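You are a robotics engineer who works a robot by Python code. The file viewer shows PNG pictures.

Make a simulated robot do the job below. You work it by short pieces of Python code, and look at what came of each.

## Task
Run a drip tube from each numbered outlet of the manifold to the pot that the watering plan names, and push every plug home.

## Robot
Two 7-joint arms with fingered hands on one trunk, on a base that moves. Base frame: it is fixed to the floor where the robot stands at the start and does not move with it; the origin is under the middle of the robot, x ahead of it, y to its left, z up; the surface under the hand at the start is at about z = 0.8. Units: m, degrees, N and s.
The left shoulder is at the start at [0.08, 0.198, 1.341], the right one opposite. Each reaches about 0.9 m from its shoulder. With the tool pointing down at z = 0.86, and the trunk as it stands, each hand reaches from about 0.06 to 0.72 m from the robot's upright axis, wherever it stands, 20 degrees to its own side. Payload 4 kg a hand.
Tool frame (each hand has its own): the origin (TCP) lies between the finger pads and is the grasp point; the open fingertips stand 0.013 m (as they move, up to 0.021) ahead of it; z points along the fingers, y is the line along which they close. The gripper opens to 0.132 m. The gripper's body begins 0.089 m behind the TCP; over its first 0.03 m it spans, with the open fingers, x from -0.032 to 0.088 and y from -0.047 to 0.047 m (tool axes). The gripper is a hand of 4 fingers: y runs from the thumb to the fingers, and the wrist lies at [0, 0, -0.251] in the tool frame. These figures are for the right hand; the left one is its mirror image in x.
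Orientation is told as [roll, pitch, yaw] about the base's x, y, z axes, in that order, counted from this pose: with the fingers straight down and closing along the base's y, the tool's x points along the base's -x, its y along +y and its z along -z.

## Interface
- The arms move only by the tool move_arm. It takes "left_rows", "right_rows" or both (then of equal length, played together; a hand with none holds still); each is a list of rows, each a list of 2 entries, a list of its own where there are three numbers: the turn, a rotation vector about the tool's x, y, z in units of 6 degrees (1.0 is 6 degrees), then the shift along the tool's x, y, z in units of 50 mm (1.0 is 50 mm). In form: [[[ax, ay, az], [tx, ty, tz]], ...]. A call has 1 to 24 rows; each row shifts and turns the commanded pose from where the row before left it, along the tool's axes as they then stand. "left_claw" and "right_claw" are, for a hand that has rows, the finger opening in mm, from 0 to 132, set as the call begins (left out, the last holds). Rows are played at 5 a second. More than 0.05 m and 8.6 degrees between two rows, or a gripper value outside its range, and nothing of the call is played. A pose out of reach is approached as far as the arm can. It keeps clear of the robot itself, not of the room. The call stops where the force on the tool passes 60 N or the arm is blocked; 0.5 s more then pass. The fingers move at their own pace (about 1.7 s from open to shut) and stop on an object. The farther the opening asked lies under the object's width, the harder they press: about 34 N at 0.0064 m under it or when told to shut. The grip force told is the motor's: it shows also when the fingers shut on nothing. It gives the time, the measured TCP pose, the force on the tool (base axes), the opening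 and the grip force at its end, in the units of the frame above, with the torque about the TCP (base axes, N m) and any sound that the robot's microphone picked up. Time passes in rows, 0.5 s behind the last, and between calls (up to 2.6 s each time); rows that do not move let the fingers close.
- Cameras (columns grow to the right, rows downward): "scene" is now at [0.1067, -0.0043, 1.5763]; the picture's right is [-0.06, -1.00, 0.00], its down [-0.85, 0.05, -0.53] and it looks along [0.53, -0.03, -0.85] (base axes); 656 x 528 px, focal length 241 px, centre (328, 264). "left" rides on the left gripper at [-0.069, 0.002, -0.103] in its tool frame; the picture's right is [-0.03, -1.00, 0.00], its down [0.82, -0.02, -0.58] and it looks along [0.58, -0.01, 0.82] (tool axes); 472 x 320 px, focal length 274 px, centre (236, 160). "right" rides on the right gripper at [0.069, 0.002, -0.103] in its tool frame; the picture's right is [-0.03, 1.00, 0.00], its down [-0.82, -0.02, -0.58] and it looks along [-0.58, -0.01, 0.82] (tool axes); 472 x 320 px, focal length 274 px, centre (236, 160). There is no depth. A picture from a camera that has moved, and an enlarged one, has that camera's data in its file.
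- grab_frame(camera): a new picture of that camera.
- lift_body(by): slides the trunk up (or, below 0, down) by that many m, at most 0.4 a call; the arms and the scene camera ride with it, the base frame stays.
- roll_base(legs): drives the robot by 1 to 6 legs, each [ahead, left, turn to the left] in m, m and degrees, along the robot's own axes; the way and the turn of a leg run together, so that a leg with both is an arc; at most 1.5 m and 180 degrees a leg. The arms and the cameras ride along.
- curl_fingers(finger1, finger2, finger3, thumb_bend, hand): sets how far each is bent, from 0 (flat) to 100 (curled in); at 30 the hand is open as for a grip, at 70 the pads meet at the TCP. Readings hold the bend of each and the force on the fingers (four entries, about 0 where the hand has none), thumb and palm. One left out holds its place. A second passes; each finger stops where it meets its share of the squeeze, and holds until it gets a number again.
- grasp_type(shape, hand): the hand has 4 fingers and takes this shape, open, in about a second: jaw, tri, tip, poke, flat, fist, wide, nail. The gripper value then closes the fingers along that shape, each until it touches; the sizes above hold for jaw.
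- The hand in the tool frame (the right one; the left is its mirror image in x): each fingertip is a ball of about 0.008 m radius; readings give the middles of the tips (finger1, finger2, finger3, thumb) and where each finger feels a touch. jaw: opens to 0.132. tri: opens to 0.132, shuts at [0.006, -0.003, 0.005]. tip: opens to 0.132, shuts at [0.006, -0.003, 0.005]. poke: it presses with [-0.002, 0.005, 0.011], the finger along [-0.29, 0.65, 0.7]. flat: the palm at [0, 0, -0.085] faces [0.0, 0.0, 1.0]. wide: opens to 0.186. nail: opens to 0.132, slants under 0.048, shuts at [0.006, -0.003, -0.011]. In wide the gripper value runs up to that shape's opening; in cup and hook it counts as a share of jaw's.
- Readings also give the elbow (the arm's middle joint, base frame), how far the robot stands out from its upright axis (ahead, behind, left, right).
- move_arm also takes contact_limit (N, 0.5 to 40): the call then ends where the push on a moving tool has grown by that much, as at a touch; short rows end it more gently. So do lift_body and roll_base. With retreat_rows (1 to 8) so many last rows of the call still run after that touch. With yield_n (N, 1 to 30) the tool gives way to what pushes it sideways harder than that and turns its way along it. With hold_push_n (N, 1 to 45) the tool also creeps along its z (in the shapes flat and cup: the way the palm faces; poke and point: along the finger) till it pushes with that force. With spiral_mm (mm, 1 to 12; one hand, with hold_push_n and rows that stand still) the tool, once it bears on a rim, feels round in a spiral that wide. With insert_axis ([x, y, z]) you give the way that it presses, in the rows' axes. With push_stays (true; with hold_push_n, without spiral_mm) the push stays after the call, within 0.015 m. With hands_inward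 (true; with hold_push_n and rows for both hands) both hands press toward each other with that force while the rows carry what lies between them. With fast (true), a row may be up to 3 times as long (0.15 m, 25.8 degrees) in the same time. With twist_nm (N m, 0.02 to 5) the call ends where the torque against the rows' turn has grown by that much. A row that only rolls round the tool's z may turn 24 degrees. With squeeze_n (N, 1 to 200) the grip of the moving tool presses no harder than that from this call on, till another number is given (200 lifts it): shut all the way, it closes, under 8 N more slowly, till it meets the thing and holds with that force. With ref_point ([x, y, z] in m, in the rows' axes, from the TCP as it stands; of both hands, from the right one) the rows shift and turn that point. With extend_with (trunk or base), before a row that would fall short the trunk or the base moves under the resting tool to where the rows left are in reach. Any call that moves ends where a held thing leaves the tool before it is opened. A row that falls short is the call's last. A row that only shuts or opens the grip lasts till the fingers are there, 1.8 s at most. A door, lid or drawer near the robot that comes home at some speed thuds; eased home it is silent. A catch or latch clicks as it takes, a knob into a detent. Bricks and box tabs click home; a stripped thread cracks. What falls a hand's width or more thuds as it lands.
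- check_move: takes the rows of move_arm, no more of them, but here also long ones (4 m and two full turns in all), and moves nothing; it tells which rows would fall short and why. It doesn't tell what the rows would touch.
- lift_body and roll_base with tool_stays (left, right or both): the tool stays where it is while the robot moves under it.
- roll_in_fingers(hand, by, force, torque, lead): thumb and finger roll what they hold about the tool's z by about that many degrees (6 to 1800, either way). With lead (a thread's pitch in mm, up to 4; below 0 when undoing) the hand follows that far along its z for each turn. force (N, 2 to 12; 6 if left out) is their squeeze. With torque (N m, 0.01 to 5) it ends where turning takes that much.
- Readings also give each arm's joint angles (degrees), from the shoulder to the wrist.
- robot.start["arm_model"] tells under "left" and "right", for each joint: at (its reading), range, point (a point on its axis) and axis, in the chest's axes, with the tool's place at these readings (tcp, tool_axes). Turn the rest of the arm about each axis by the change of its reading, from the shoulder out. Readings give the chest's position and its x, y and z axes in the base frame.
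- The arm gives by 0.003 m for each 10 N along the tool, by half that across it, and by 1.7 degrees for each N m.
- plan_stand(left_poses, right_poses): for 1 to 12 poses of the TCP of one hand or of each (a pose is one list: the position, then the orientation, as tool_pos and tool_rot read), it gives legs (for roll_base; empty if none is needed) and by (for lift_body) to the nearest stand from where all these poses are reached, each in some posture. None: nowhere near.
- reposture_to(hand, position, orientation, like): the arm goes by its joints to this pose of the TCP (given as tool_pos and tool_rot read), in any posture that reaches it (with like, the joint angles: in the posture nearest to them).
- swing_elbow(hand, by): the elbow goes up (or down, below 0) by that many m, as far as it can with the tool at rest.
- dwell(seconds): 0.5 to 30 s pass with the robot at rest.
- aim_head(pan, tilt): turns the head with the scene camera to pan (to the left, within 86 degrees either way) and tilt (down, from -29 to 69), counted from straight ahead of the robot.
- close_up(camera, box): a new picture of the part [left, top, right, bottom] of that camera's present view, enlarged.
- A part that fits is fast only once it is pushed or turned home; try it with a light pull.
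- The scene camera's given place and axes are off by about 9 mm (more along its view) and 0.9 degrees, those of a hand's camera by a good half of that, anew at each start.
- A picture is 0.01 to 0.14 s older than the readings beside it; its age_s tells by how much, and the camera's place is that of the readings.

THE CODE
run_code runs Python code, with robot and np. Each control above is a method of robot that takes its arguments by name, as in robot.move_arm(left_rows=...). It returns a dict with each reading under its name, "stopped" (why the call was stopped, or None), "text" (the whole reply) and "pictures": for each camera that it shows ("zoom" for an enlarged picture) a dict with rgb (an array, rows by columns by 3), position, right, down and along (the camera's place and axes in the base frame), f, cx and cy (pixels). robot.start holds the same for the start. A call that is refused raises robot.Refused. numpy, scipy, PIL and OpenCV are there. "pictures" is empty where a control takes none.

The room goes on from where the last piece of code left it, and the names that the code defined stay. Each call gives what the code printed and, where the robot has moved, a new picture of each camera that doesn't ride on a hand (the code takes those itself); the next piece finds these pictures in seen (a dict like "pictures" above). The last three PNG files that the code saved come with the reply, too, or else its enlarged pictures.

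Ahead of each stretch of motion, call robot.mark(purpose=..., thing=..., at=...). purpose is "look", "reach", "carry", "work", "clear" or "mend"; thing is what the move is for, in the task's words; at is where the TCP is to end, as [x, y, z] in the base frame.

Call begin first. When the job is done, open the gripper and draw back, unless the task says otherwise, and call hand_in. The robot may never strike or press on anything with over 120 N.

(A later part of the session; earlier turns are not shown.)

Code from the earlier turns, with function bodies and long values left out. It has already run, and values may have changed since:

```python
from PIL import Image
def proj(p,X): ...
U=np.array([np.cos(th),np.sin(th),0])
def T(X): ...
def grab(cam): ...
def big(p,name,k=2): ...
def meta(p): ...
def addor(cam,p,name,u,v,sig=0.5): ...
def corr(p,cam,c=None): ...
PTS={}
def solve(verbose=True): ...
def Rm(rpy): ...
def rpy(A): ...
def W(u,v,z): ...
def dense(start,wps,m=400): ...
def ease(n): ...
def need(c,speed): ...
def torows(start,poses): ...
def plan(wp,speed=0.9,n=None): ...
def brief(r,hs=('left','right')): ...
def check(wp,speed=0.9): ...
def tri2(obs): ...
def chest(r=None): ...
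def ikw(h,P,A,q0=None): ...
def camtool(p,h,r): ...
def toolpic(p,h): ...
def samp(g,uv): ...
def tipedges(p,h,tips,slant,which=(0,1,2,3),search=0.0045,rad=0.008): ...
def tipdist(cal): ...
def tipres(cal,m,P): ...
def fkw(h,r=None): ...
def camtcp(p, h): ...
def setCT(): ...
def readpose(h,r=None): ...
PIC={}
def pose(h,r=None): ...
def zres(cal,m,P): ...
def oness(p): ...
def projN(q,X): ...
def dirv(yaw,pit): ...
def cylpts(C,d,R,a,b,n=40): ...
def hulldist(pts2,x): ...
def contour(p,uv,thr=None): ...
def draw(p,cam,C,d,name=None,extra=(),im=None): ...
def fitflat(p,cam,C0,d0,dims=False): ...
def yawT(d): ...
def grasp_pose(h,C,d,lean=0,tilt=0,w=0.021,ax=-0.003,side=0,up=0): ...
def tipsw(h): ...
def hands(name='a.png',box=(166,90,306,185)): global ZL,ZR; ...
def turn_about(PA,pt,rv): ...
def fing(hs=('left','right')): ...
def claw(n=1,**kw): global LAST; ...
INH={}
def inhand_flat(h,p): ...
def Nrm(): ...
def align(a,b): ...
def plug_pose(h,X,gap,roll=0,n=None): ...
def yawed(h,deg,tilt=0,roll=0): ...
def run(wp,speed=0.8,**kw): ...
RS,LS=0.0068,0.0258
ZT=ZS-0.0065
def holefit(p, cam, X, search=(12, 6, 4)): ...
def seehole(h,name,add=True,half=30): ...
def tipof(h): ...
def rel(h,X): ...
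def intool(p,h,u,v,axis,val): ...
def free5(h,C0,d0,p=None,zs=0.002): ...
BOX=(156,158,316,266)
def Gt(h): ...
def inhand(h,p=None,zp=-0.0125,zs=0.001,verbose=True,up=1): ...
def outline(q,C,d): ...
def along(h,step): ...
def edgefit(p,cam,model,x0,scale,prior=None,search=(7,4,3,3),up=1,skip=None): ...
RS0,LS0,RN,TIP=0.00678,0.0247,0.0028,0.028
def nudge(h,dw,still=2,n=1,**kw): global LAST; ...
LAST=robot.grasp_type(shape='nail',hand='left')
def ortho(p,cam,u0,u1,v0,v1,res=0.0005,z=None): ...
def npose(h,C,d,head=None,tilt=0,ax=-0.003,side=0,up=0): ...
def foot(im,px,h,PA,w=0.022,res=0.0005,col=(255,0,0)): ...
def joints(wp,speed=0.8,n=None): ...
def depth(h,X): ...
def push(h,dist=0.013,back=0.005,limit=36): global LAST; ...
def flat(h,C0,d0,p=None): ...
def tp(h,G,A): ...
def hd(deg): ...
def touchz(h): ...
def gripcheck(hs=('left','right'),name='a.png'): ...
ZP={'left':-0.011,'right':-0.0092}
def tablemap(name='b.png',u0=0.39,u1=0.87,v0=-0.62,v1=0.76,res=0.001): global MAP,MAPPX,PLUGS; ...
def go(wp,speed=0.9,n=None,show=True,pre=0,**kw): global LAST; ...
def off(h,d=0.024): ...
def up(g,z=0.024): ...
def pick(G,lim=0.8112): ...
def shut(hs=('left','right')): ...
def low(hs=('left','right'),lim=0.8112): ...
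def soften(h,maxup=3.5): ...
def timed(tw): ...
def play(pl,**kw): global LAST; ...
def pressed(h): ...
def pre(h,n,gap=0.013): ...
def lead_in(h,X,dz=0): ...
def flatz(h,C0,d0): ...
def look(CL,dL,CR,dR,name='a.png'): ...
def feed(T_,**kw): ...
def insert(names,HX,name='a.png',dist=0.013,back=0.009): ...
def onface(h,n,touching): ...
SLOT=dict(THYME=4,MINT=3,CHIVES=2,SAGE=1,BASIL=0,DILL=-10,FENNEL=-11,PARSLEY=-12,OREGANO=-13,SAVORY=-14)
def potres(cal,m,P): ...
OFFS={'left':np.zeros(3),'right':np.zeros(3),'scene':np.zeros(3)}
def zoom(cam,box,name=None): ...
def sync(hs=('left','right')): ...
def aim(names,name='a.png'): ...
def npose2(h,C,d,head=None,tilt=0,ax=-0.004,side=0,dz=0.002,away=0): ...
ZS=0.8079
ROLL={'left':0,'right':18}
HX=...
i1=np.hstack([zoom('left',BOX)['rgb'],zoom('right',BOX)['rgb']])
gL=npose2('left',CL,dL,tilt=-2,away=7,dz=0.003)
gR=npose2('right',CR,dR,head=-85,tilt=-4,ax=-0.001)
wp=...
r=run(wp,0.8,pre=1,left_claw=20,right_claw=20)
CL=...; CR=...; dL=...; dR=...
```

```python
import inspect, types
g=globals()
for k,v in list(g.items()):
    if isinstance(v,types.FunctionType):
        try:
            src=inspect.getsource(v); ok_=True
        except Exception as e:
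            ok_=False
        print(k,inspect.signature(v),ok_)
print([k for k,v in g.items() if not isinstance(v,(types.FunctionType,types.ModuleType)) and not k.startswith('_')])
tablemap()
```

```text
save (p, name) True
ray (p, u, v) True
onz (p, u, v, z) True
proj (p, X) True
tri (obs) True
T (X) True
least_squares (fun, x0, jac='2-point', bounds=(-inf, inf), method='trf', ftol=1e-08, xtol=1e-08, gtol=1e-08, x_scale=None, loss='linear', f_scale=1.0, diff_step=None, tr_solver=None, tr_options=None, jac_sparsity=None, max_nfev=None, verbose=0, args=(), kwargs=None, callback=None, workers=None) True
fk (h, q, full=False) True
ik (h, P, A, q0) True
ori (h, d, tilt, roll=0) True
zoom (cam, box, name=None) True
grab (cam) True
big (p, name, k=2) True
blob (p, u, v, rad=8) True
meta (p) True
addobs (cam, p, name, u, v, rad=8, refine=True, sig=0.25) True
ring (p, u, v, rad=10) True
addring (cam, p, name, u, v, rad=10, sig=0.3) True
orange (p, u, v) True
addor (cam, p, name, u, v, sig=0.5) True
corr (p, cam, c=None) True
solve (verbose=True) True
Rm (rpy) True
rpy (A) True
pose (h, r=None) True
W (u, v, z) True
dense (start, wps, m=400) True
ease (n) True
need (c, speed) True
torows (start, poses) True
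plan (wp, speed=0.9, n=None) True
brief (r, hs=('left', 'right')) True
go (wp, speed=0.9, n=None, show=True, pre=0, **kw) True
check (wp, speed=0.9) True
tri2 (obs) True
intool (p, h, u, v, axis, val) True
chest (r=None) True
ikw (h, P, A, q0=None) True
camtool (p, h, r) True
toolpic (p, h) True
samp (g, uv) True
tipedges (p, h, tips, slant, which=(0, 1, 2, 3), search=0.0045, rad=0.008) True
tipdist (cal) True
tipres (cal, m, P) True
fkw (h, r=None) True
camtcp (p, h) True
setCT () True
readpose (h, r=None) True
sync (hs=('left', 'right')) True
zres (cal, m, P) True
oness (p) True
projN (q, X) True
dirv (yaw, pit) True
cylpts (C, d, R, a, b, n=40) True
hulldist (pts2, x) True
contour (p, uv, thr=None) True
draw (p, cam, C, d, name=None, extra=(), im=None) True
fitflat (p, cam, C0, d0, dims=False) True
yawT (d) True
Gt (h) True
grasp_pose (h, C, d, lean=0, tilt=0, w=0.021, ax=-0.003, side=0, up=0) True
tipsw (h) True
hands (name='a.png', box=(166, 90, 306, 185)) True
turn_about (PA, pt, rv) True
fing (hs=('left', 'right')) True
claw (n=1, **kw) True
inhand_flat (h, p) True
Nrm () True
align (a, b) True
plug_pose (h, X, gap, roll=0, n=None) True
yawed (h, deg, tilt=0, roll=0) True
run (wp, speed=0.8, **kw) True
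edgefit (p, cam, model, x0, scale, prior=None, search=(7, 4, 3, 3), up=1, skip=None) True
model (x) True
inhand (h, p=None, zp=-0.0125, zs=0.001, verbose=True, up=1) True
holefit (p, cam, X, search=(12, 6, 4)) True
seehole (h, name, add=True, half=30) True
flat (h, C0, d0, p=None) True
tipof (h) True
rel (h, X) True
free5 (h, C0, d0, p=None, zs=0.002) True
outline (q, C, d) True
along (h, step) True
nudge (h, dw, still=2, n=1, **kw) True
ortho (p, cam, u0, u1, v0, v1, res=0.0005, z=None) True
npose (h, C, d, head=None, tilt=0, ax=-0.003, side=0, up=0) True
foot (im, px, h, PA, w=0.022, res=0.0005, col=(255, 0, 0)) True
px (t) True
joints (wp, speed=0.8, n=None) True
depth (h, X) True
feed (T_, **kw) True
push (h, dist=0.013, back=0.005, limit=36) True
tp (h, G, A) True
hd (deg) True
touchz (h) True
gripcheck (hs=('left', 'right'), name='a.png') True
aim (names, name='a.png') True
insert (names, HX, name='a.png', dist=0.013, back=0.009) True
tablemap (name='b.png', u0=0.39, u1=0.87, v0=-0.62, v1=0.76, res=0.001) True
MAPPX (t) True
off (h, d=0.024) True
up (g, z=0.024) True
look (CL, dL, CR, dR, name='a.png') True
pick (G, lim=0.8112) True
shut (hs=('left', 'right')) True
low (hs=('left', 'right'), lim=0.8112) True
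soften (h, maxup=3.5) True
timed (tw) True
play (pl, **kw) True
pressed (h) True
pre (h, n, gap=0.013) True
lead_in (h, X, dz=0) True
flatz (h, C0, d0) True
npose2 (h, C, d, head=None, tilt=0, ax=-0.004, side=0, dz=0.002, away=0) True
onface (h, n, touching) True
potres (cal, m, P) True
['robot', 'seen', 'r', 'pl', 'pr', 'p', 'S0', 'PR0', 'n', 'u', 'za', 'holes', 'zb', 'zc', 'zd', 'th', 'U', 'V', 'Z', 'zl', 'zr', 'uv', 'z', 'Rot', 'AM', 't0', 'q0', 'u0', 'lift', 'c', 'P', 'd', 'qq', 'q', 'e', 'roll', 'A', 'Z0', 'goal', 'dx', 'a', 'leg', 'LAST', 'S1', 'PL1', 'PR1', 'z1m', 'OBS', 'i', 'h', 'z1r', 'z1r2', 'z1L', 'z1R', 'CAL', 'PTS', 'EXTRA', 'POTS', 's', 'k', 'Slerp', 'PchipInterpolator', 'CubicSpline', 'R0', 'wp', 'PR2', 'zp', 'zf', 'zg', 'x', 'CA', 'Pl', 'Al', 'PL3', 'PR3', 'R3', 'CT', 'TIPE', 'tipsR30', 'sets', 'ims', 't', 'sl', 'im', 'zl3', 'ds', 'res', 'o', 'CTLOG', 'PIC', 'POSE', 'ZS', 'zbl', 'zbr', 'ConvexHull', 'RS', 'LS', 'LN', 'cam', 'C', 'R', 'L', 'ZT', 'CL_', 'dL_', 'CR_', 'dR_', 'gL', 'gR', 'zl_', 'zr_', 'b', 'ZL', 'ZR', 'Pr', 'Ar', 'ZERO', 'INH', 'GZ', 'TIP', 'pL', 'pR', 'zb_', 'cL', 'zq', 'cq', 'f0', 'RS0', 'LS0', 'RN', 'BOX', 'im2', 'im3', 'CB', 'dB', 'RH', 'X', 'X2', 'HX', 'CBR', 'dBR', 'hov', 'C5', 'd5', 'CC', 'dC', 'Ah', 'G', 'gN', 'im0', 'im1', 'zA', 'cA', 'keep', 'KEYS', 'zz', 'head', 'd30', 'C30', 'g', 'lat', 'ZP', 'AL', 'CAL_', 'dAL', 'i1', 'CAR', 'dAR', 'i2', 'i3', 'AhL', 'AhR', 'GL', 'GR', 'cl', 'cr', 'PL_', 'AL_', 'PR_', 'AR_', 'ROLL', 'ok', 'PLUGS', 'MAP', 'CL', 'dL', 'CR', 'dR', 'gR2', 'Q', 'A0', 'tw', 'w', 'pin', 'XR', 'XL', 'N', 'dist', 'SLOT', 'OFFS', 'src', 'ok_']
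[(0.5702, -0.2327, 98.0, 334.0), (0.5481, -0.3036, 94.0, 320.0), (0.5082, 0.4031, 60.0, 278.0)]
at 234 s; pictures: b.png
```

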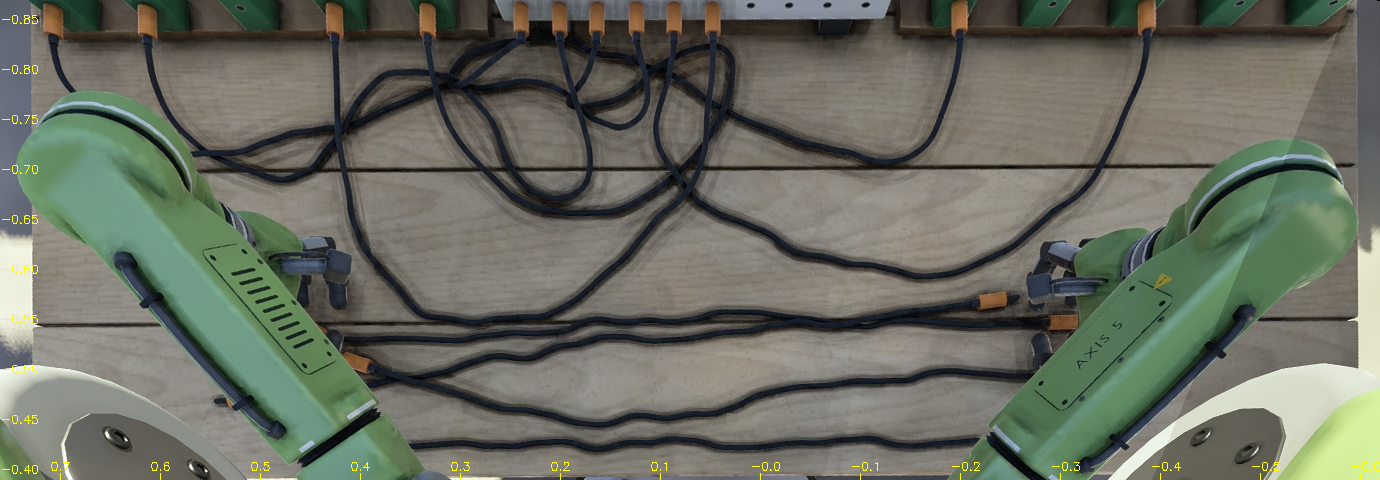

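```python
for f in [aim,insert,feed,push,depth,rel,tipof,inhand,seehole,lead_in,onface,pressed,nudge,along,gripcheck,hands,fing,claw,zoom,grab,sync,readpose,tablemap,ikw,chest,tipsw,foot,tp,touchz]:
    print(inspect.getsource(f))
print(BOX, ROLL, ZP, INH, SLOT, OFFS)
for k in PTS: print(k,np.round(T(PTS[k]),4))
```

```text
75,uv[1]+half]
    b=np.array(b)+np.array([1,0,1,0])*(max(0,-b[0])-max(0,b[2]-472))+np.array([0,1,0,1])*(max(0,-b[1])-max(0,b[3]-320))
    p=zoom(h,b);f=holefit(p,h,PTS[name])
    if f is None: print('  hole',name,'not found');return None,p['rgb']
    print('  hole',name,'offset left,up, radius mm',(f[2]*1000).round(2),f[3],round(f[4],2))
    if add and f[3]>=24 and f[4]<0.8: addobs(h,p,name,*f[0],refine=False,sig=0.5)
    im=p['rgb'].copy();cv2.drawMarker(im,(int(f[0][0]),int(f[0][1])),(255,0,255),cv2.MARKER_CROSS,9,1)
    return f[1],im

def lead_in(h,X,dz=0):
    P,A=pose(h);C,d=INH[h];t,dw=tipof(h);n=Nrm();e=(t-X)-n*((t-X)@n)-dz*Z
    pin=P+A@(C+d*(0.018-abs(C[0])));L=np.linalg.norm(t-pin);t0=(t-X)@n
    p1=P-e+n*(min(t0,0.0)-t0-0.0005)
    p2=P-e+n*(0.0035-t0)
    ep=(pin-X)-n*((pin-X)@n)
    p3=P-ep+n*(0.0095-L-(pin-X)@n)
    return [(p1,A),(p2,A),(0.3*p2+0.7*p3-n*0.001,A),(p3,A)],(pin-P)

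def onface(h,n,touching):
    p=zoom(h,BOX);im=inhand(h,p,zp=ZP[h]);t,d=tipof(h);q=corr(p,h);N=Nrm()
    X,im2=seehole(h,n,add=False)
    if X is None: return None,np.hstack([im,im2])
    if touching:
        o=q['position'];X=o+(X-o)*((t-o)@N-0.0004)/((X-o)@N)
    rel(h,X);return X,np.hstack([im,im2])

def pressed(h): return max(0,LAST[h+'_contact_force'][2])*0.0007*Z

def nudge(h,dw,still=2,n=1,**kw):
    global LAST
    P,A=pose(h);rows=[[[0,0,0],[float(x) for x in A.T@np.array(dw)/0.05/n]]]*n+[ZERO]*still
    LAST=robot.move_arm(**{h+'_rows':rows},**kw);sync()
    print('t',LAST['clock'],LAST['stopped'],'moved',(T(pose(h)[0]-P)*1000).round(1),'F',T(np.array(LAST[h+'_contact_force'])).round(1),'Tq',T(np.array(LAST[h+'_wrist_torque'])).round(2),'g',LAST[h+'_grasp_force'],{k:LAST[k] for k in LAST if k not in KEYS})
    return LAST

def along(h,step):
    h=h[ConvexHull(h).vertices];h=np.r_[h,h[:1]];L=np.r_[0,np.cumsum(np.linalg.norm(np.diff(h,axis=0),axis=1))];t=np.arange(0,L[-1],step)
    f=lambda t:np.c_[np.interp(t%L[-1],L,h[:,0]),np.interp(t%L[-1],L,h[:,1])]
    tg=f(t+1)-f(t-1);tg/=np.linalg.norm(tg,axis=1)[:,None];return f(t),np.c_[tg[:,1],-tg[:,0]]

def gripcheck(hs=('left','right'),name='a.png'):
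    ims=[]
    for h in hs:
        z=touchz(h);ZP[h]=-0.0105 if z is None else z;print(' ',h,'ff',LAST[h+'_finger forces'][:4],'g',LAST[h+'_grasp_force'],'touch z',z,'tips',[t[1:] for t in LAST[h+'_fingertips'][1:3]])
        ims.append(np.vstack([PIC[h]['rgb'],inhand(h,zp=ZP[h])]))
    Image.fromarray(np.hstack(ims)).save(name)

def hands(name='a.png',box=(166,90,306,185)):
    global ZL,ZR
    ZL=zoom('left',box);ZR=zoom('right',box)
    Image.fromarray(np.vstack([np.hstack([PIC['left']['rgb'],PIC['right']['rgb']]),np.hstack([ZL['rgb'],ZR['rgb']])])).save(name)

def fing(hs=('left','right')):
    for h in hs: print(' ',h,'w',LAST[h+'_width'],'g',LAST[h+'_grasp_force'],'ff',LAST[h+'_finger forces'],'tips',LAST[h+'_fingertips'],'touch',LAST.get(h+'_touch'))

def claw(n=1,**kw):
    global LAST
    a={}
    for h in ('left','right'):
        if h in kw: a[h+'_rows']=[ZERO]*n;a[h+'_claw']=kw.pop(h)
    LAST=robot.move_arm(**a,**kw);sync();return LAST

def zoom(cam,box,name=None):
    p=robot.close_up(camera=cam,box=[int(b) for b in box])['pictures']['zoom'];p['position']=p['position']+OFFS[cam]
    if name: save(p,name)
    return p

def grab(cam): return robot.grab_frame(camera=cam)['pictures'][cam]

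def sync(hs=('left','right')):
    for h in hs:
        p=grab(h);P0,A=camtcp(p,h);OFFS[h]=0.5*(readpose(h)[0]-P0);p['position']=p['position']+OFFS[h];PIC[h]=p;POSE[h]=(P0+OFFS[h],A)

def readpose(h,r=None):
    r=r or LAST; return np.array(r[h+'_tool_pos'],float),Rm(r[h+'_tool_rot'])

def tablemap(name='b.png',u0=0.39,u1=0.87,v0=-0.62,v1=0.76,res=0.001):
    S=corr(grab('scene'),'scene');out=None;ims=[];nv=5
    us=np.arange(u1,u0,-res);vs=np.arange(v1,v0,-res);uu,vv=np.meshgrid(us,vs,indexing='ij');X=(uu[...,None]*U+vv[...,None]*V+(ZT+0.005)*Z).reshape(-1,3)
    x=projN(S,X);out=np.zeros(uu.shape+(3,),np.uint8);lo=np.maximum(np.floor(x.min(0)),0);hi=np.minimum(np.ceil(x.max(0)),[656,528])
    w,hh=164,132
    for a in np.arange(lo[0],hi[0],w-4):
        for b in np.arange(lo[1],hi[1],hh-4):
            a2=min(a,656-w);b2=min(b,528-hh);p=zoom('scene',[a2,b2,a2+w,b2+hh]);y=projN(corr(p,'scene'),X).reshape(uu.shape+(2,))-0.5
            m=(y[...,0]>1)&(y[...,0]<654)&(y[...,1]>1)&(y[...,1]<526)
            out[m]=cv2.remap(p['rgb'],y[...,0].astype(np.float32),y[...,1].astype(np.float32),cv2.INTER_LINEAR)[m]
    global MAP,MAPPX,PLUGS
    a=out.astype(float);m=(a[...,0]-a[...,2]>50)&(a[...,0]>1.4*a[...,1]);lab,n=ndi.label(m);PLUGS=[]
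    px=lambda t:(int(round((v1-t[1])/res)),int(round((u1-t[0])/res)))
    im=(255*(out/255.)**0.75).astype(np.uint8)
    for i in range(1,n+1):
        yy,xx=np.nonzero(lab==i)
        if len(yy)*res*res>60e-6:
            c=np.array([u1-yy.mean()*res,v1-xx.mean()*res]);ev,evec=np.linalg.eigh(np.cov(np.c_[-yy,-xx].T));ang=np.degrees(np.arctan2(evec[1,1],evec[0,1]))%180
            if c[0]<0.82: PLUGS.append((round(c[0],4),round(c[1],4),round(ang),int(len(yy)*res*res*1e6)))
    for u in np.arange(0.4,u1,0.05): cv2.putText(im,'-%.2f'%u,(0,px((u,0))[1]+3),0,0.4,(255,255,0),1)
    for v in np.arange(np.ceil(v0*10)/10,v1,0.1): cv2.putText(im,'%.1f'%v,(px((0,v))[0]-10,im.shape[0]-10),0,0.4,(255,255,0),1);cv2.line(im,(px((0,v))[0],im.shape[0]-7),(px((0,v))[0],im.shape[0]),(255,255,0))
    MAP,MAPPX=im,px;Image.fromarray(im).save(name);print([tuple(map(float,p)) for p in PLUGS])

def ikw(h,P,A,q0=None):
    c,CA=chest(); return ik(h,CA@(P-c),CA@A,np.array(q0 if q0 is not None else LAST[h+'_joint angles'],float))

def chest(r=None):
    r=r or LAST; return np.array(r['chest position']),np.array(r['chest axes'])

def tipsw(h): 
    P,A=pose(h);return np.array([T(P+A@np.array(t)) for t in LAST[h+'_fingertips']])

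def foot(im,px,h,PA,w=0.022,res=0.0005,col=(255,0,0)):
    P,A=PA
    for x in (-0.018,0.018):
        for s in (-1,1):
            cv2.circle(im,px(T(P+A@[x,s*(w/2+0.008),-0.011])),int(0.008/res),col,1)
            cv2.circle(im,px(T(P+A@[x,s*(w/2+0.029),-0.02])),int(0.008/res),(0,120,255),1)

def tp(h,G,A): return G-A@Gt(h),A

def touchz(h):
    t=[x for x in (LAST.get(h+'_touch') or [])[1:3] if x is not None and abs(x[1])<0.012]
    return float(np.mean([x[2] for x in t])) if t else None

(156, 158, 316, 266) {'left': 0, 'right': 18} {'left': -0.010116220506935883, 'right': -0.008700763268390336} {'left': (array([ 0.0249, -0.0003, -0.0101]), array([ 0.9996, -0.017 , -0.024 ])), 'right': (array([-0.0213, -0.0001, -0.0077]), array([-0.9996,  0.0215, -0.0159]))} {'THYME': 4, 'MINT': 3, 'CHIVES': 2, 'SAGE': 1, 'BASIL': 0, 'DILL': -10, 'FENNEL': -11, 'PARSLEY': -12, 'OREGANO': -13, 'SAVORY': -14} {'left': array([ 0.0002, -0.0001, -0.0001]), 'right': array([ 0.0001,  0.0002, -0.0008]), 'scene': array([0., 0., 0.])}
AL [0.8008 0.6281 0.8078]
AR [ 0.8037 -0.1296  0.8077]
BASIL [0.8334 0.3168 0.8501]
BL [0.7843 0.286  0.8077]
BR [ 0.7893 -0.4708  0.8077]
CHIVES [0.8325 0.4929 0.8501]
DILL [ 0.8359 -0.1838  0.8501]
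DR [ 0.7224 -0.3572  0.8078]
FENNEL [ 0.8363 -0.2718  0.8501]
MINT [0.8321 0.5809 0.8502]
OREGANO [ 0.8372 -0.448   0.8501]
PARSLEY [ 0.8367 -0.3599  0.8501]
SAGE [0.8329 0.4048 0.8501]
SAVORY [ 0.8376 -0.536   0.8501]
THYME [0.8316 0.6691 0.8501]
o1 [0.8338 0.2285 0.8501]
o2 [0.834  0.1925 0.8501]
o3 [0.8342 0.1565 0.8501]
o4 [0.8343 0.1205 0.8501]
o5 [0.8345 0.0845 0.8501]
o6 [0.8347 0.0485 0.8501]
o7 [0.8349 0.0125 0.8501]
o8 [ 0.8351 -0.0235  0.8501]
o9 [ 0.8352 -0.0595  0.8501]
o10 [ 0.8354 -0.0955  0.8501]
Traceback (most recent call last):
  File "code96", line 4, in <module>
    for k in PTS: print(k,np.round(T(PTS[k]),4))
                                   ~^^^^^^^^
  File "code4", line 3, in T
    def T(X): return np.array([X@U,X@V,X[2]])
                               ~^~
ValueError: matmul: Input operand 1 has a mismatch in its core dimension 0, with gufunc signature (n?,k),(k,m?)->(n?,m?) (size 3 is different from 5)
at 234 s; pictures: none, as the robot has not moved
```

```python
hands(box=BOX)
```

```text
at 234 s; pictures: a.png
```

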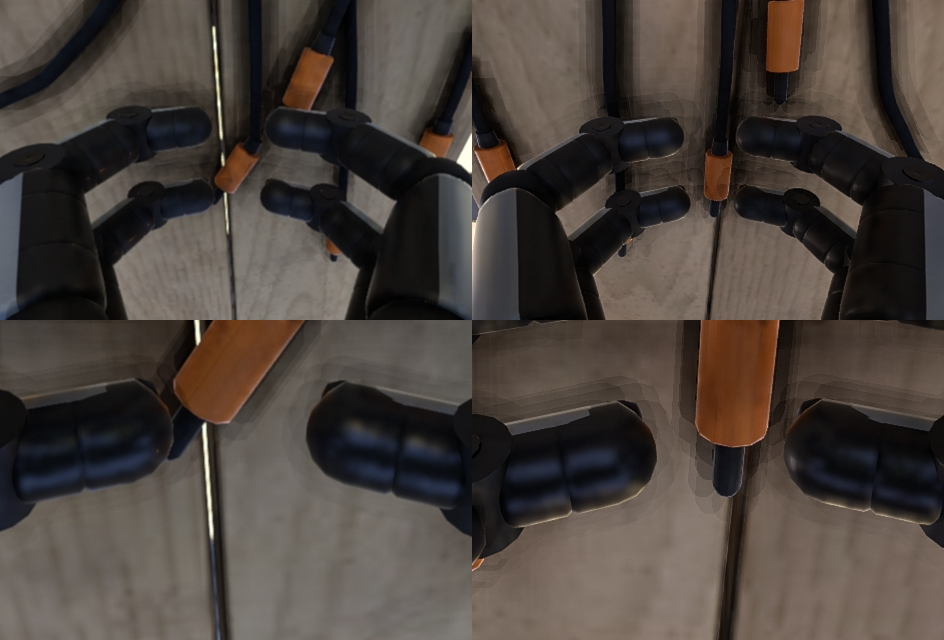

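```python
print(T(CL),yawT(dL),T(CR),yawT(dR))
print(T(pose('left')[0]),T(pose('right')[0]))
print(tipsw('left'),tipsw('right'))
gL=npose2('left',CL,dL,head=85,tilt=-2,ax=-0.002,dz=0.003,away=7)
gR=npose2('right',np.r_[CR[:2],ZS],dR,head=-85,tilt=-4,ax=-0.001)
imL,pxL=ortho(PIC['left'],'left',0.47,0.61,0.35,0.53,res=0.0003,z=ZS)
foot(imL,pxL,'left',gL,w=0.020,res=0.0003)
imR,pxR=ortho(PIC['right'],'right',0.48,0.62,-0.38,-0.20,res=0.0003,z=ZS)
foot(imR,pxR,'right',gR,w=0.020,res=0.0003)
hh=min(imL.shape[0],imR.shape[0])
Image.fromarray(np.hstack([imL[:hh],imR[:hh]])).save('a.png')
```

```text
[0.5422 0.4487 0.8086] 57.68308794782096 [ 0.5487 -0.2996  0.81  ] -88.82933417219108
[0.5431 0.4286 0.8243] [ 0.5438 -0.2832  0.8205]
[[0.5617 0.4097 0.8329]
 [0.5632 0.4464 0.8323]
 [0.5266 0.4475 0.8367]
 [0.5267 0.4119 0.8383]] [[ 0.5597 -0.2645  0.8328]
 [ 0.563  -0.3003  0.8297]
 [ 0.5277 -0.304   0.8301]
 [ 0.5246 -0.2671  0.8332]]
at 234 s; pictures: a.png
```

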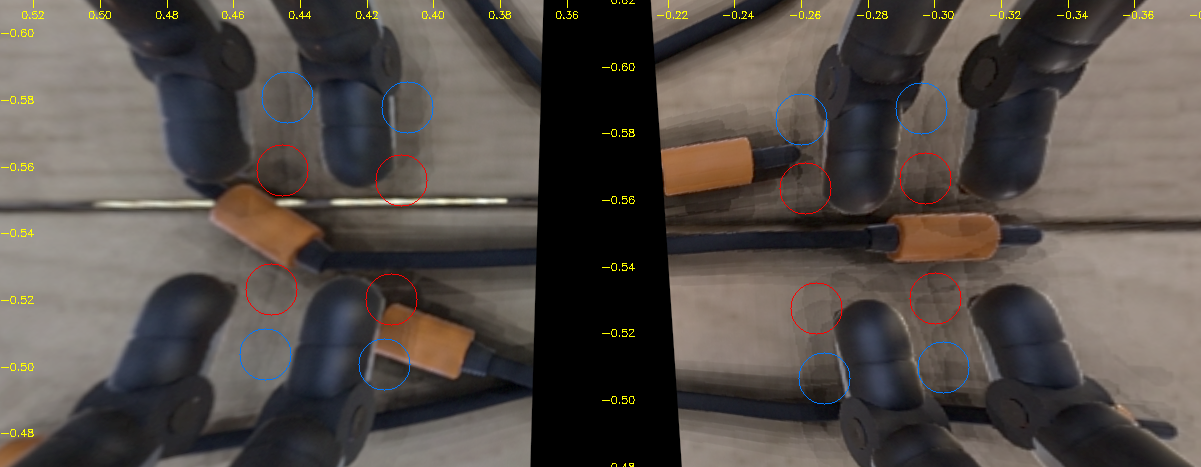

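```python
print(LAST['left_fingertips'],LAST['right_fingertips'])
def segd(a,b,c,d,n=25):
    t=np.linspace(0,1,n)[:,None];A_=a+(b-a)*t;B_=c+(d-c)*t
    return np.linalg.norm(A_[:,None]-B_[None],axis=2).min()
def cyld(a,b,C,d,R,l0,l1,n=25):
    t=np.linspace(0,1,n)[:,None];X=a+(b-a)*t-C;s=X@d;rr=np.linalg.norm(X-s[:,None]*d,axis=1)
    ds=np.maximum(np.maximum(l0-s,s-l1),0);dr=rr-R
    return np.where(ds>0,np.hypot(ds,np.maximum(dr,0)),dr).min()
def links(h,PA,w=0.020):
    P,A=PA;out={}
    for x in (-0.018,0.018):
        for s in (-1,1):
            a=P+A@[x,s*(w/2+0.008),-0.011];b=P+A@[x,s*(w/2+0.029),-0.02]
            front=(x==Gt(h)[0]);far=(b-a)@U>0
            out[('F' if front else 'R')+('far' if far else 'near')]=(a,b)
    return out
def clear(h,PA,plugs,tubes,w=0.020):
    o={}
    for k,(a,b) in links(h,PA,w).items():
        e={'tab':min(a[2],b[2])-0.008-ZT}
        for nm,(C,d) in plugs.items(): e[nm]=min(cyld(a,b,C,d,RS,-LS/2,LS/2),cyld(a,b,C,d,0.003,-0.02,TIP))-0.008
        for nm,pts in tubes.items(): e[nm]=min(segd(a,b,pts[i],pts[i+1]) for i in range(len(pts)-1))-0.011
        o[k]={n_:round(v*1000,1) for n_,v in e.items() if v<0.004}
    return o
CI,dI=W(0.5075,0.402,ZS),hd(72)
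tG=[W(0.5315,0.432,0.807),W(0.5320,0.40,0.805),W(0.533,0.37,0.8045)]
def gp(h,u,v,z,head,tilt,away):
    A=yawed(h,head,tilt,away*(1 if np.sin(np.radians(head))>0 else -1));return W(u,v,z)-A@Gt(h),A
for head in (78,82,86,90):
  for (u,v) in ((0.5425,0.448),(0.5435,0.450)):
    for tilt,away in ((-4,7),(-4,9)):
        g_=gp('left',u,v,0.8115,head,tilt,away)
        print(head,u,v,tilt,away,{k:{a:float(b) for a,b in v_.items()} for k,v_ in clear('left',g_,{'G':(np.r_[CL[:2],ZS],dL),'I':(CI,dI)},{'tG':tG}).items()})
CH,dH=W(0.5702,-0.2315,ZS),hd(-82)
for head,away,u in ((-85,0,0.5487),(-82,-3,0.5472),(-82,-4,0.5472)):
    g_=gp('right',u,-0.2985,0.8105,head,-3,away)
    print(head,away,{k:{a:float(b) for a,b in v_.items()} for k,v_ in clear('right',g_,{'G':(np.r_[CR[:2],ZS],dR),'H':(CH,dH)},{'tG':[W(0.548,-0.28,0.807),W(0.547,-0.22,0.8045)]}).items()})
```

```text
[[-0.0185, 0.0181, -0.0104], [0.0183, 0.0183, -0.0108], [0.018, -0.0185, -0.0107], [-0.0176, -0.0173, -0.0115]] [[0.0181, 0.0175, -0.011], [-0.018, 0.0177, -0.0105], [-0.0186, -0.0178, -0.011], [0.0186, -0.0177, -0.0114]]
78 0.5425 0.448 -4 7 {'Rnear': {'I': -2.9}, 'Rfar': {'tab': 2.3}, 'Fnear': {'G': 2.3}, 'Ffar': {'tab': -0.2, 'G': 2.7}}
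78 0.5425 0.448 -4 9 {'Rnear': {'I': -2.5}, 'Rfar': {'tab': 1.7}, 'Fnear': {'G': 2.5}, 'Ffar': {'tab': -0.8, 'G': 2.5}}
78 0.5435 0.45 -4 7 {'Rnear': {'I': -1.0}, 'Rfar': {'tab': 2.3}, 'Fnear': {'G': 2.5}, 'Ffar': {'tab': -0.2, 'G': 2.4}}
78 0.5435 0.45 -4 9 {'Rnear': {'I': -0.6}, 'Rfar': {'tab': 1.7}, 'Fnear': {'G': 2.7}, 'Ffar': {'tab': -0.8, 'G': 2.3}}
82 0.5425 0.448 -4 7 {'Rnear': {'I': -2.8}, 'Rfar': {'tab': 2.3}, 'Fnear': {'G': 1.9}, 'Ffar': {'tab': -0.2, 'G': 2.2}}
82 0.5425 0.448 -4 9 {'Rnear': {'I': -2.1}, 'Rfar': {'tab': 1.7}, 'Fnear': {'G': 2.0}, 'Ffar': {'tab': -0.8, 'G': 2.1}}
82 0.5435 0.45 -4 7 {'Rnear': {'I': -1.2, 'tG': 3.7}, 'Rfar': {'tab': 2.3}, 'Fnear': {'G': 2.1}, 'Ffar': {'tab': -0.2, 'G': 2.0}}
82 0.5435 0.45 -4 9 {'Rnear': {'I': -0.7, 'tG': 4.0}, 'Rfar': {'tab': 1.7}, 'Fnear': {'G': 2.2}, 'Ffar': {'tab': -0.8, 'G': 1.8}}
86 0.5425 0.448 -4 7 {'Rnear': {'I': -2.0, 'tG': 2.9}, 'Rfar': {'tab': 2.3}, 'Fnear': {'G': 1.4}, 'Ffar': {'tab': -0.2, 'G': 1.6}}
86 0.5425 0.448 -4 9 {'Rnear': {'I': -1.2, 'tG': 3.3}, 'Rfar': {'tab': 1.7}, 'Fnear': {'G': 1.5}, 'Ffar': {'tab': -0.8, 'G': 1.5}}
86 0.5435 0.45 -4 7 {'Rnear': {'I': -1.0, 'tG': 2.1}, 'Rfar': {'tab': 2.3}, 'Fnear': {'G': 1.6}, 'Ffar': {'tab': -0.2, 'G': 1.4}}
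86 0.5435 0.45 -4 9 {'Rnear': {'I': -0.2, 'tG': 2.5}, 'Rfar': {'tab': 1.7}, 'Fnear': {'G': 1.7}, 'Ffar': {'tab': -0.8, 'G': 1.3}}
90 0.5425 0.448 -4 7 {'Rnear': {'I': -0.7, 'tG': 1.5}, 'Rfar': {'tab': 2.3}, 'Fnear': {'G': 0.8}, 'Ffar': {'tab': -0.2, 'G': 1.0}}
90 0.5425 0.448 -4 9 {'Rnear': {'I': 0.1, 'tG': 1.9}, 'Rfar': {'tab': 1.7}, 'Fnear': {'G': 0.9}, 'Ffar': {'tab': -0.8, 'G': 0.9}}
90 0.5435 0.45 -4 7 {'Rnear': {'I': -0.2, 'tG': 0.8}, 'Rfar': {'tab': 2.3}, 'Fnear': {'G': 1.0}, 'Ffar': {'tab': -0.2, 'G': 0.8}}
90 0.5435 0.45 -4 9 {'Rnear': {'I': 0.7, 'tG': 1.3}, 'Rfar': {'tab': 1.7}, 'Fnear': {'G': 1.2}, 'Ffar': {'tab': -0.8, 'G': 0.7}}
-85 0 {'Fnear': {'tab': 1.0, 'G': 3.3}, 'Ffar': {'tab': 1.0, 'G': 3.4}, 'Rnear': {'tab': 2.9}, 'Rfar': {'tab': 2.9, 'H': -2.5}}
-82 -3 {'Fnear': {'tab': 0.1}, 'Ffar': {'tab': 1.9, 'G': 2.0}, 'Rnear': {'tab': 1.9}, 'Rfar': {'tab': 3.8, 'H': 0.1, 'tG': 3.2}}
-82 -4 {'Fnear': {'tab': -0.3}, 'Ffar': {'tab': 2.3, 'G': 2.0}, 'Rnear': {'tab': 1.6}, 'Rfar': {'H': 0.6, 'tG': 3.3}}
at 234 s; pictures: none, as the robot has not moved
```

```python
gL=gp('left',0.5420,0.4465,0.8112,87,-4,7)
gR=gp('right',0.5474,-0.2975,0.8105,-82,-3,-3)
print(clear('left',gL,{'G':(np.r_[CL[:2],ZS],dL),'I':(CI,dI)},{'tG':tG}))
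robot.mark(purpose='reach',thing='the two plugs of the drip tube for outlet 7',at=list(map(float,gL[0])))
r=run({'left':[up(gL,0.012),gL],'right':[up(gR,0.011),gR]},n=5)
fing()
if low(lim=0.8128): shut()
else: hands(box=BOX)
```

```text
{'Rnear': {'I': np.float64(-2.1), 'tG': np.float64(2.7)}, 'Rfar': {'tab': np.float64(2.0)}, 'Fnear': {'tab': np.float64(3.9), 'G': np.float64(0.8)}, 'Ffar': {'tab': np.float64(-0.5), 'G': np.float64(1.8)}}
t 235.7 stopped None chest z 1.316 heard None
   at left [0.5403 0.4288 0.8026] err [0.4 0.9 1.1] 0.3 rows 5 F [-0.  -0.3  3.9]
   at right [ 0.546  -0.2767  0.8012] err [0.7 2.3 0.7] 0.2 rows 5 F [ 0.2 -0.5  0.2]
  left w 0.0213 g 0.2 ff [0.0, 0.0, 0.0, 0.1, 3.9, 0.1] tips [[-0.0185, 0.0181, -0.0104], [0.0183, 0.0183, -0.0108], [0.018, -0.0185, -0.0107], [-0.0183, -0.0164, -0.012]] touch [None, None, None, [-0.0171, -0.0267, -0.0055]]
  right w 0.0211 g 0.0 ff [0.0, 0.1, 0.0, 0.0, 0.0, 0.1] tips [[0.0181, 0.0175, -0.011], [-0.018, 0.0177, -0.0105], [-0.0186, -0.0178, -0.011], [0.0186, -0.0177, -0.0114]] touch None
  tips z {'left': array([0.8098, 0.8144]), 'right': array([0.8116, 0.8102])} [[None, None, None, [-0.0171, -0.0267, -0.0055]], None]
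  left ff [0.0, 21.8, 22.5, 0.0] touch z -0.0092 table z -0.0074 tips [[0.0123, -0.0132], [-0.0119, -0.0122]]
  left in hand: ahead,y,z mm [ 20.4  -0.  -13. ] yaw,nose-down deg [  3.1 -18. ] (152, 71, 0.38)
  right ff [0.0, 25.3, 26.2, 0.1] touch z -0.006 table z -0.0076 tips [[0.012, -0.012], [-0.0117, -0.0106]]
  right in hand: ahead,y,z mm [22.2  0.2 -9.7] yaw,nose-down deg [ 0.5 -9. ] (127, 63, 0.43)
at 240 s; pictures: scene, a.png
```

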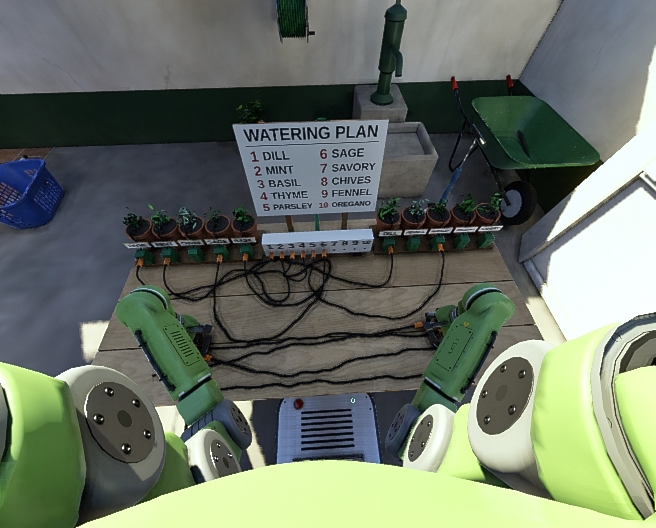

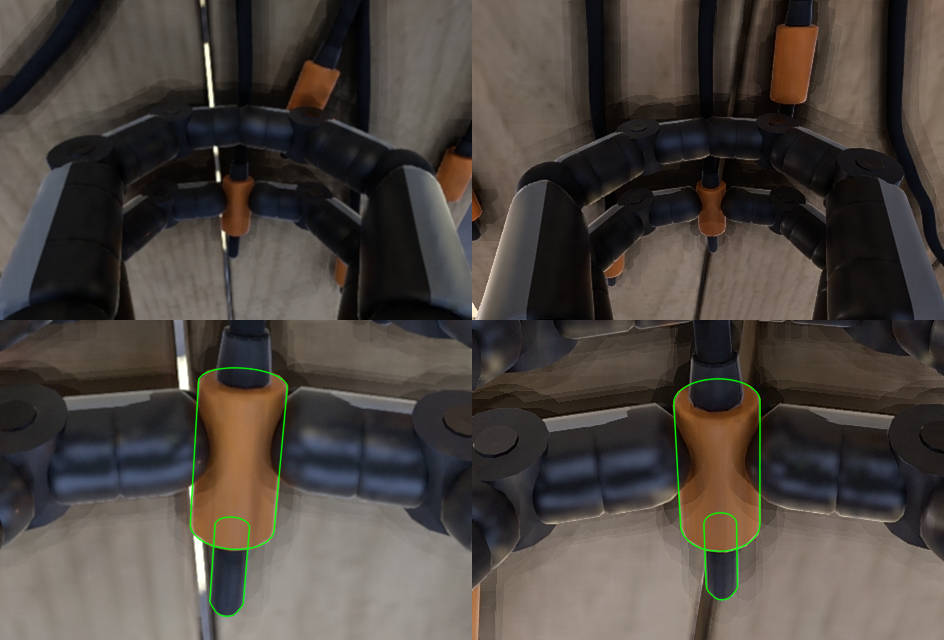

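```python
fing()
for h in ('left','right'):
    print(h,tipsw(h),LAST[h+'_contact_force'])
    ims=[]
    for zp_,zs_ in ((-0.008,0.0002),(-0.0105,0.0002),(-0.013,0.0002),(-0.0105,0.003)):
        ims.append(inhand(h,zp=zp_,zs=zs_));C,d=INH[h];P,A=pose(h);print('     world',T(P+A@C),np.degrees(np.arcsin((A@d)[2])).round(1))
    if h=='left': I_=np.vstack([np.hstack(ims[:2]),np.hstack(ims[2:])])
Image.fromarray(I_).save('a.png')
pz=zoom('left',(186,160,286,265));big(pz,'b.png',2)
```

```text
left w 0.0001 g 31.5 ff [0.0, 21.8, 22.5, 0.0, 2.0, 0.0] tips [[-0.0177, 0.0026, -0.0097], [0.0175, 0.0123, -0.0132], [0.018, -0.0119, -0.0122], [-0.0183, -0.0058, -0.0101]] touch [None, [0.017, 0.0059, -0.0096], [0.0161, -0.0073, -0.0088], [-0.0177, -0.0262, -0.0072]]
  right w 0.0 g 32.1 ff [0.0, 25.3, 26.2, 0.1, 0.0, 0.1] tips [[0.0179, 0.0029, -0.0105], [-0.0174, 0.012, -0.012], [-0.0176, -0.0117, -0.0106], [0.0179, -0.0052, -0.0123]] touch [None, [-0.0149, 0.0069, -0.006], [-0.0146, -0.0068, -0.006], None]
left [[0.5428 0.4112 0.8124]
 [0.5543 0.446  0.8122]
 [0.5302 0.4476 0.8142]
 [0.5345 0.411  0.8139]] [0.5, -1.0, 2.4]
  left in hand: ahead,y,z mm [26.9  0.  -8.1] yaw,nose-down deg [  4.2 -35.5] (160, 70, 0.99)
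     world [0.5418 0.4556 0.808 ] 30.7
  left in hand: ahead,y,z mm [ 22.7   0.1 -11.1] yaw,nose-down deg [  2.8 -19.1] (154, 75, 0.56)
     world [0.5421 0.4516 0.8113] 14.7
  left in hand: ahead,y,z mm [ 20.3  -0.  -13.1] yaw,nose-down deg [  3.  -17.9] (153, 71, 0.41)
     world [0.5422 0.4494 0.8135] 13.5
  left in hand: ahead,y,z mm [ 20.1  -0.  -13.3] yaw,nose-down deg [  3.1 -17.8] (153, 70, 0.4)
     world [0.5422 0.4493 0.8136] 13.3
right [[ 0.5459 -0.259   0.813 ]
 [ 0.5598 -0.2927  0.813 ]
 [ 0.5364 -0.2961  0.8103]
 [ 0.5378 -0.2602  0.8144]] [-0.7, 0.1, -0.5]
  right in hand: ahead,y,z mm [23.5  0.2 -8.5] yaw,nose-down deg [ 0.4 -9.9] (127, 63, 0.58)
     world [ 0.5491 -0.3002  0.8086] 6.7
  right in hand: ahead,y,z mm [ 21.7   0.2 -10.3] yaw,nose-down deg [ 0.5 -8.5] (127, 62, 0.4)
     world [ 0.5488 -0.2985  0.8104] 5.3
  right in hand: ahead,y,z mm [ 19.6   0.2 -12.1] yaw,nose-down deg [ 0.4 -7.4] (127, 59, 0.71)
     world [ 0.5484 -0.2965  0.8124] 4.2
  right in hand: ahead,y,z mm [22.1  0.2 -9.9] yaw,nose-down deg [ 0.5 -8.9] (129, 61, 0.42)
     world [ 0.5489 -0.2989  0.81  ] 5.6
at 240 s; pictures: a.png, b.png
```

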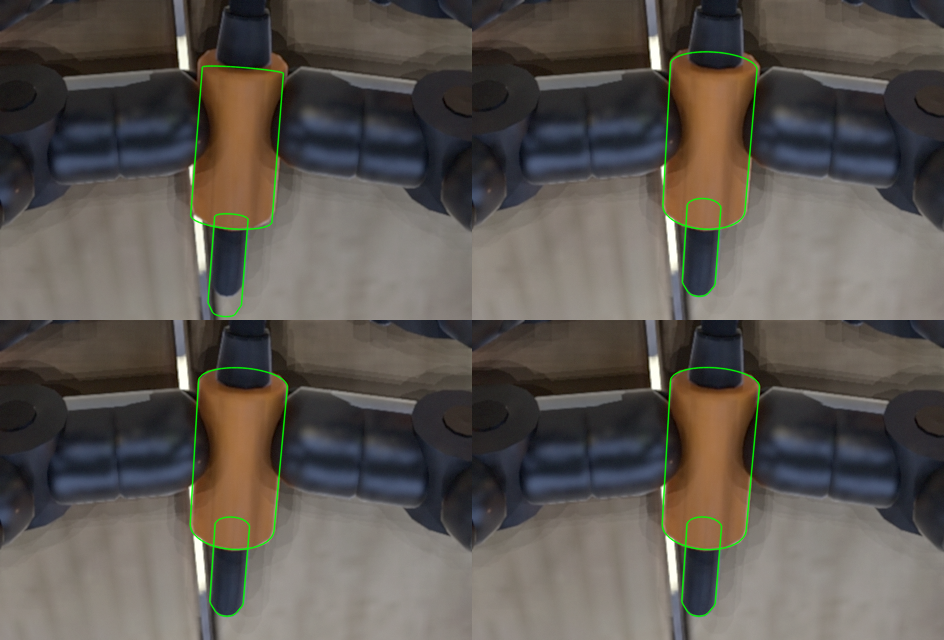

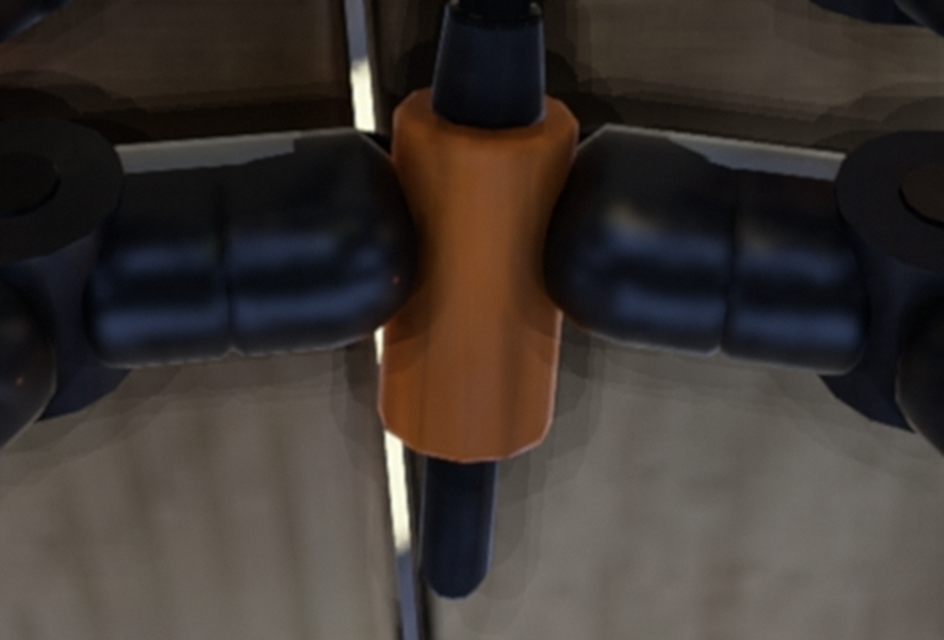

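```python
g1=gp('left',0.5545,0.4470,0.8118,88,-4,2)
g2=gp('left',0.5545,0.4465,0.8102,88,-1,0)
robot.mark(purpose='mend',thing='left plug of the drip tube for outlet 7, pitched in the pinch',at=list(map(float,g2[0])))
r=run({'left':[g1]},n=2)
r=run({'left':[g2]},n=2,pre=2,left_claw=20)
fing()
C0=W(0.5545,0.449,ZS)
CL,dL,im=flatz('left',C0,hd(88))
print(tipsw('left'))
Image.fromarray(np.hstack([PIC['left']['rgb'],im])).save('a.png')
```

```text
t 241.3 stopped None chest z 1.3091 heard None
   at left [0.555  0.4287 0.8014] err [ 1.5  0.4 -0.7] 0.3 rows 2 F [0.2 0.1 1.2]
t 243.8 stopped None chest z 1.3095 heard None
   at left [0.5548 0.4275 0.8029] err [ 0.9 -0.8  3.4] 0.7 rows 2 F [ 1.4 -1.2  9.7]
  left w 0.0196 g 0.0 ff [0.1, 0.0, 0.0, 0.0, 9.3, 0.0] tips [[-0.018, 0.018, -0.0115], [0.0178, 0.0176, -0.0111], [0.018, -0.0176, -0.0111], [-0.0182, -0.0171, -0.0114]] touch [None, None, None, [-0.0169, -0.0408, -0.009]]
  right w 0.0 g 32.1 ff [0.0, 25.6, 26.8, 0.0, 0.1, 0.0] tips [[0.0179, 0.0029, -0.0105], [-0.0174, 0.012, -0.012], [-0.0176, -0.0117, -0.0106], [0.0179, -0.0052, -0.0123]] touch [None, [-0.0156, 0.0061, -0.0059], [-0.0149, -0.0063, -0.0053], None]
  plug left [0.5513 0.4492 0.81  ] 84.8 (171, 42, 0.37)
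[[0.5722 0.4091 0.8146]
 [0.5731 0.4449 0.8134]
 [0.5379 0.4463 0.8138]
 [0.5372 0.4102 0.8149]]
at 245 s; pictures: scene, a.png
```

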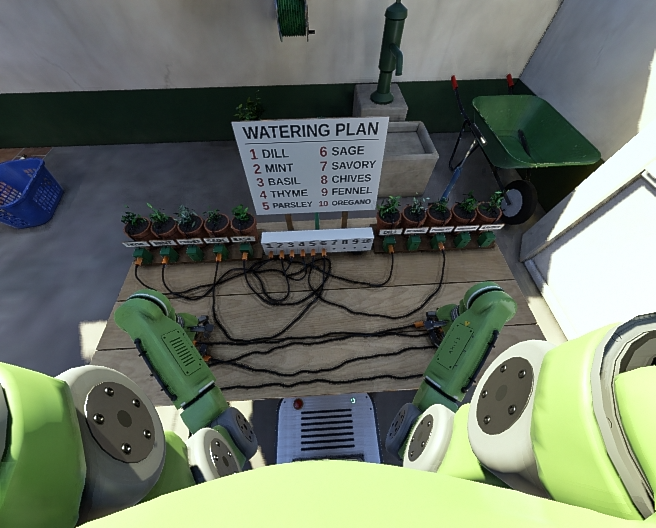

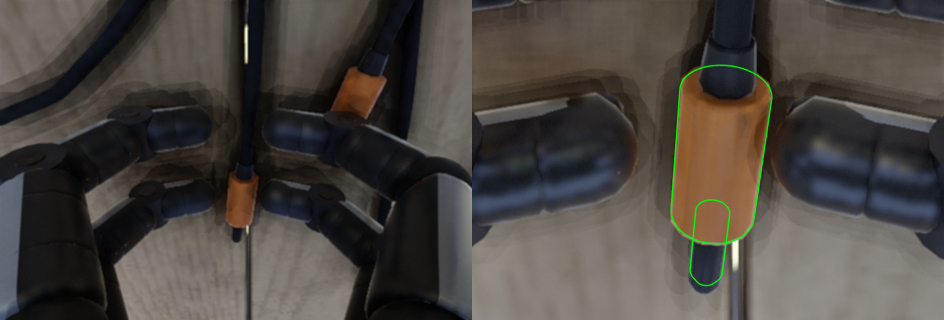

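```python
g2=gp('left',0.5535,0.4462,0.8108,90,-1,6)
r=run({'left':[g2]},n=2)
fing(('left',))
CL,dL,im=free5('left',CL,dL,zs=0.002)
print(tipsw('left'))
Image.fromarray(np.hstack([PIC['left']['rgb'],im])).save('b.png')
if low(('left',),lim=0.8122): shut(('left',))
```

```text
t 246.2 stopped None chest z 1.3084 heard None
   at left [0.5518 0.4283 0.8002] err [-0.6  0.3  0. ] 0.5 rows 2 F [ 0.8 -0.3  7.4]
  left w 0.0198 g 0.2 ff [0.1, 0.1, 0.0, 0.0, 8.2, 0.0] tips [[-0.018, 0.018, -0.0115], [0.0178, 0.0176, -0.0111], [0.018, -0.0176, -0.0111], [-0.0175, -0.0198, -0.0099]] touch [None, None, None, [-0.0175, -0.043, -0.0085]]
  plug [0.5499 0.4498 0.8077] yaw 84.2 up 0.2 (169, 54, 0.31)
[[0.571  0.4105 0.81  ]
 [0.5703 0.4463 0.8092]
 [0.5353 0.4464 0.8128]
 [0.5332 0.4108 0.8122]]
  tips z {'left': array([0.8092, 0.8128])} [[None, None, None, [-0.0175, -0.043, -0.0085]]]
  left ff [0.8, 26.6, 26.5, 0.0] touch z -0.0108 table z -0.0102 tips [[0.0112, -0.0119], [-0.0118, -0.012]]
  left in hand: ahead,y,z mm [ 22.2  -0.4 -11.5] yaw,nose-down deg [ 1.  -9.8] (135, 68, 0.54)
at 249 s; pictures: scene, b.png, a.png
```

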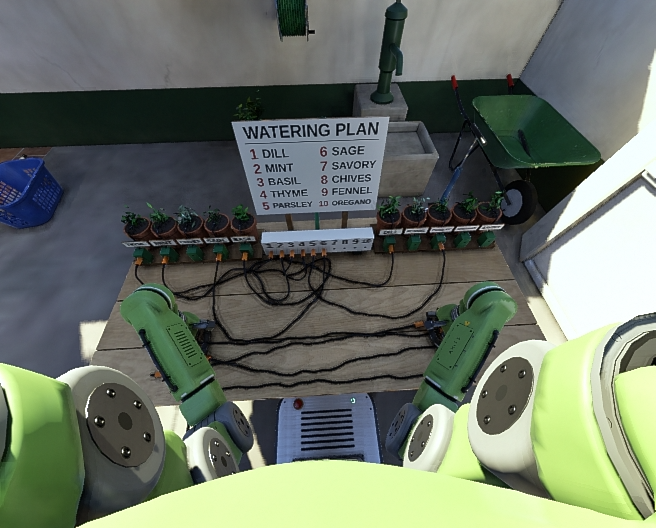

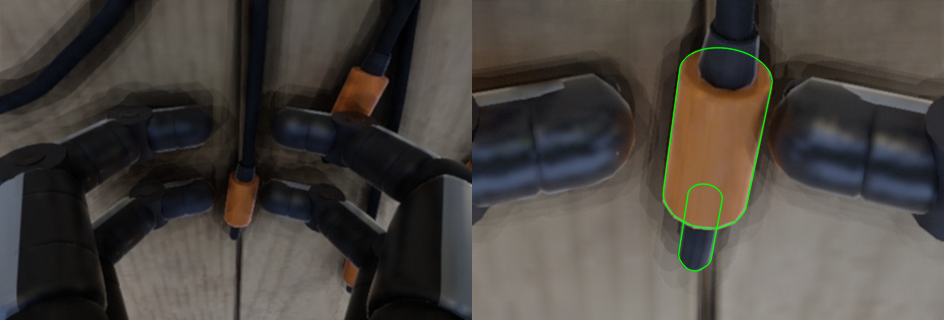

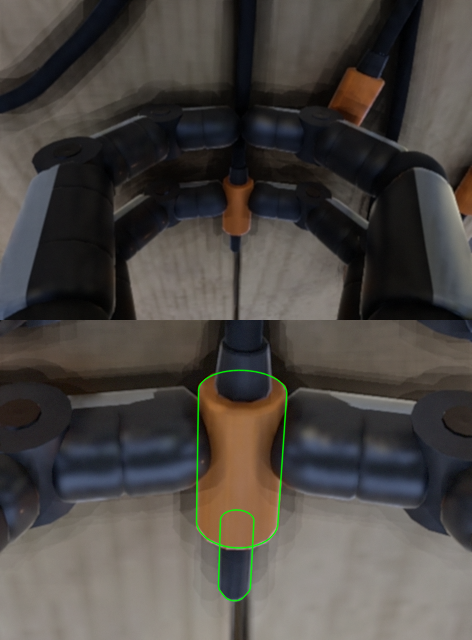

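```python
INH0={h:INH[h] for h in INH}
soften('left');soften('right')
ROLL={'left':18,'right':-18}
pL=pre('left','o7');pR=pre('right','SAVORY')
print(T(pL[0]),T(pR[0]),T(pose('left')[0]),T(pose('right')[0]))
tw={'left':[(3,(W(0.563,0.405,0.842),yawed('left',88,2,3))),(8,(W(0.635,0.275,0.882),yawed('left',64,4,6))),(13,(W(0.715,0.10,0.878),yawed('left',26,2,14))),(16,(W(0.752,0.025,0.858),yawed('left',6,-2,17))),(19,pL)],
    'right':[(3,(W(0.556,-0.298,0.842),yawed('right',-82,0,0))),(8,(W(0.63,-0.415,0.882),yawed('right',-60,4,-5))),(13,(W(0.715,-0.515,0.872),yawed('right',-24,2,-13))),(16,(W(0.752,-0.533,0.852),yawed('right',-5,-2,-17))),(19,pR)]}
pl=timed(tw)
```

```text
[0.7711 0.0155 0.8374] [ 0.7741 -0.5398  0.8396] [0.5499 0.4284 0.798 ] [ 0.5461 -0.2764  0.8015]
  left 19 rows, max shift 0.83 max turn 8.3 ik err 0.0 J5,J6 max [122. 151.]
  right 19 rows, max shift 0.67 max turn 7.9 ik err 0.0 J5,J6 max [131. 143.]
  hands apart 0.555 0.705
  every row is in reach
at 249 s; pictures: scene
```

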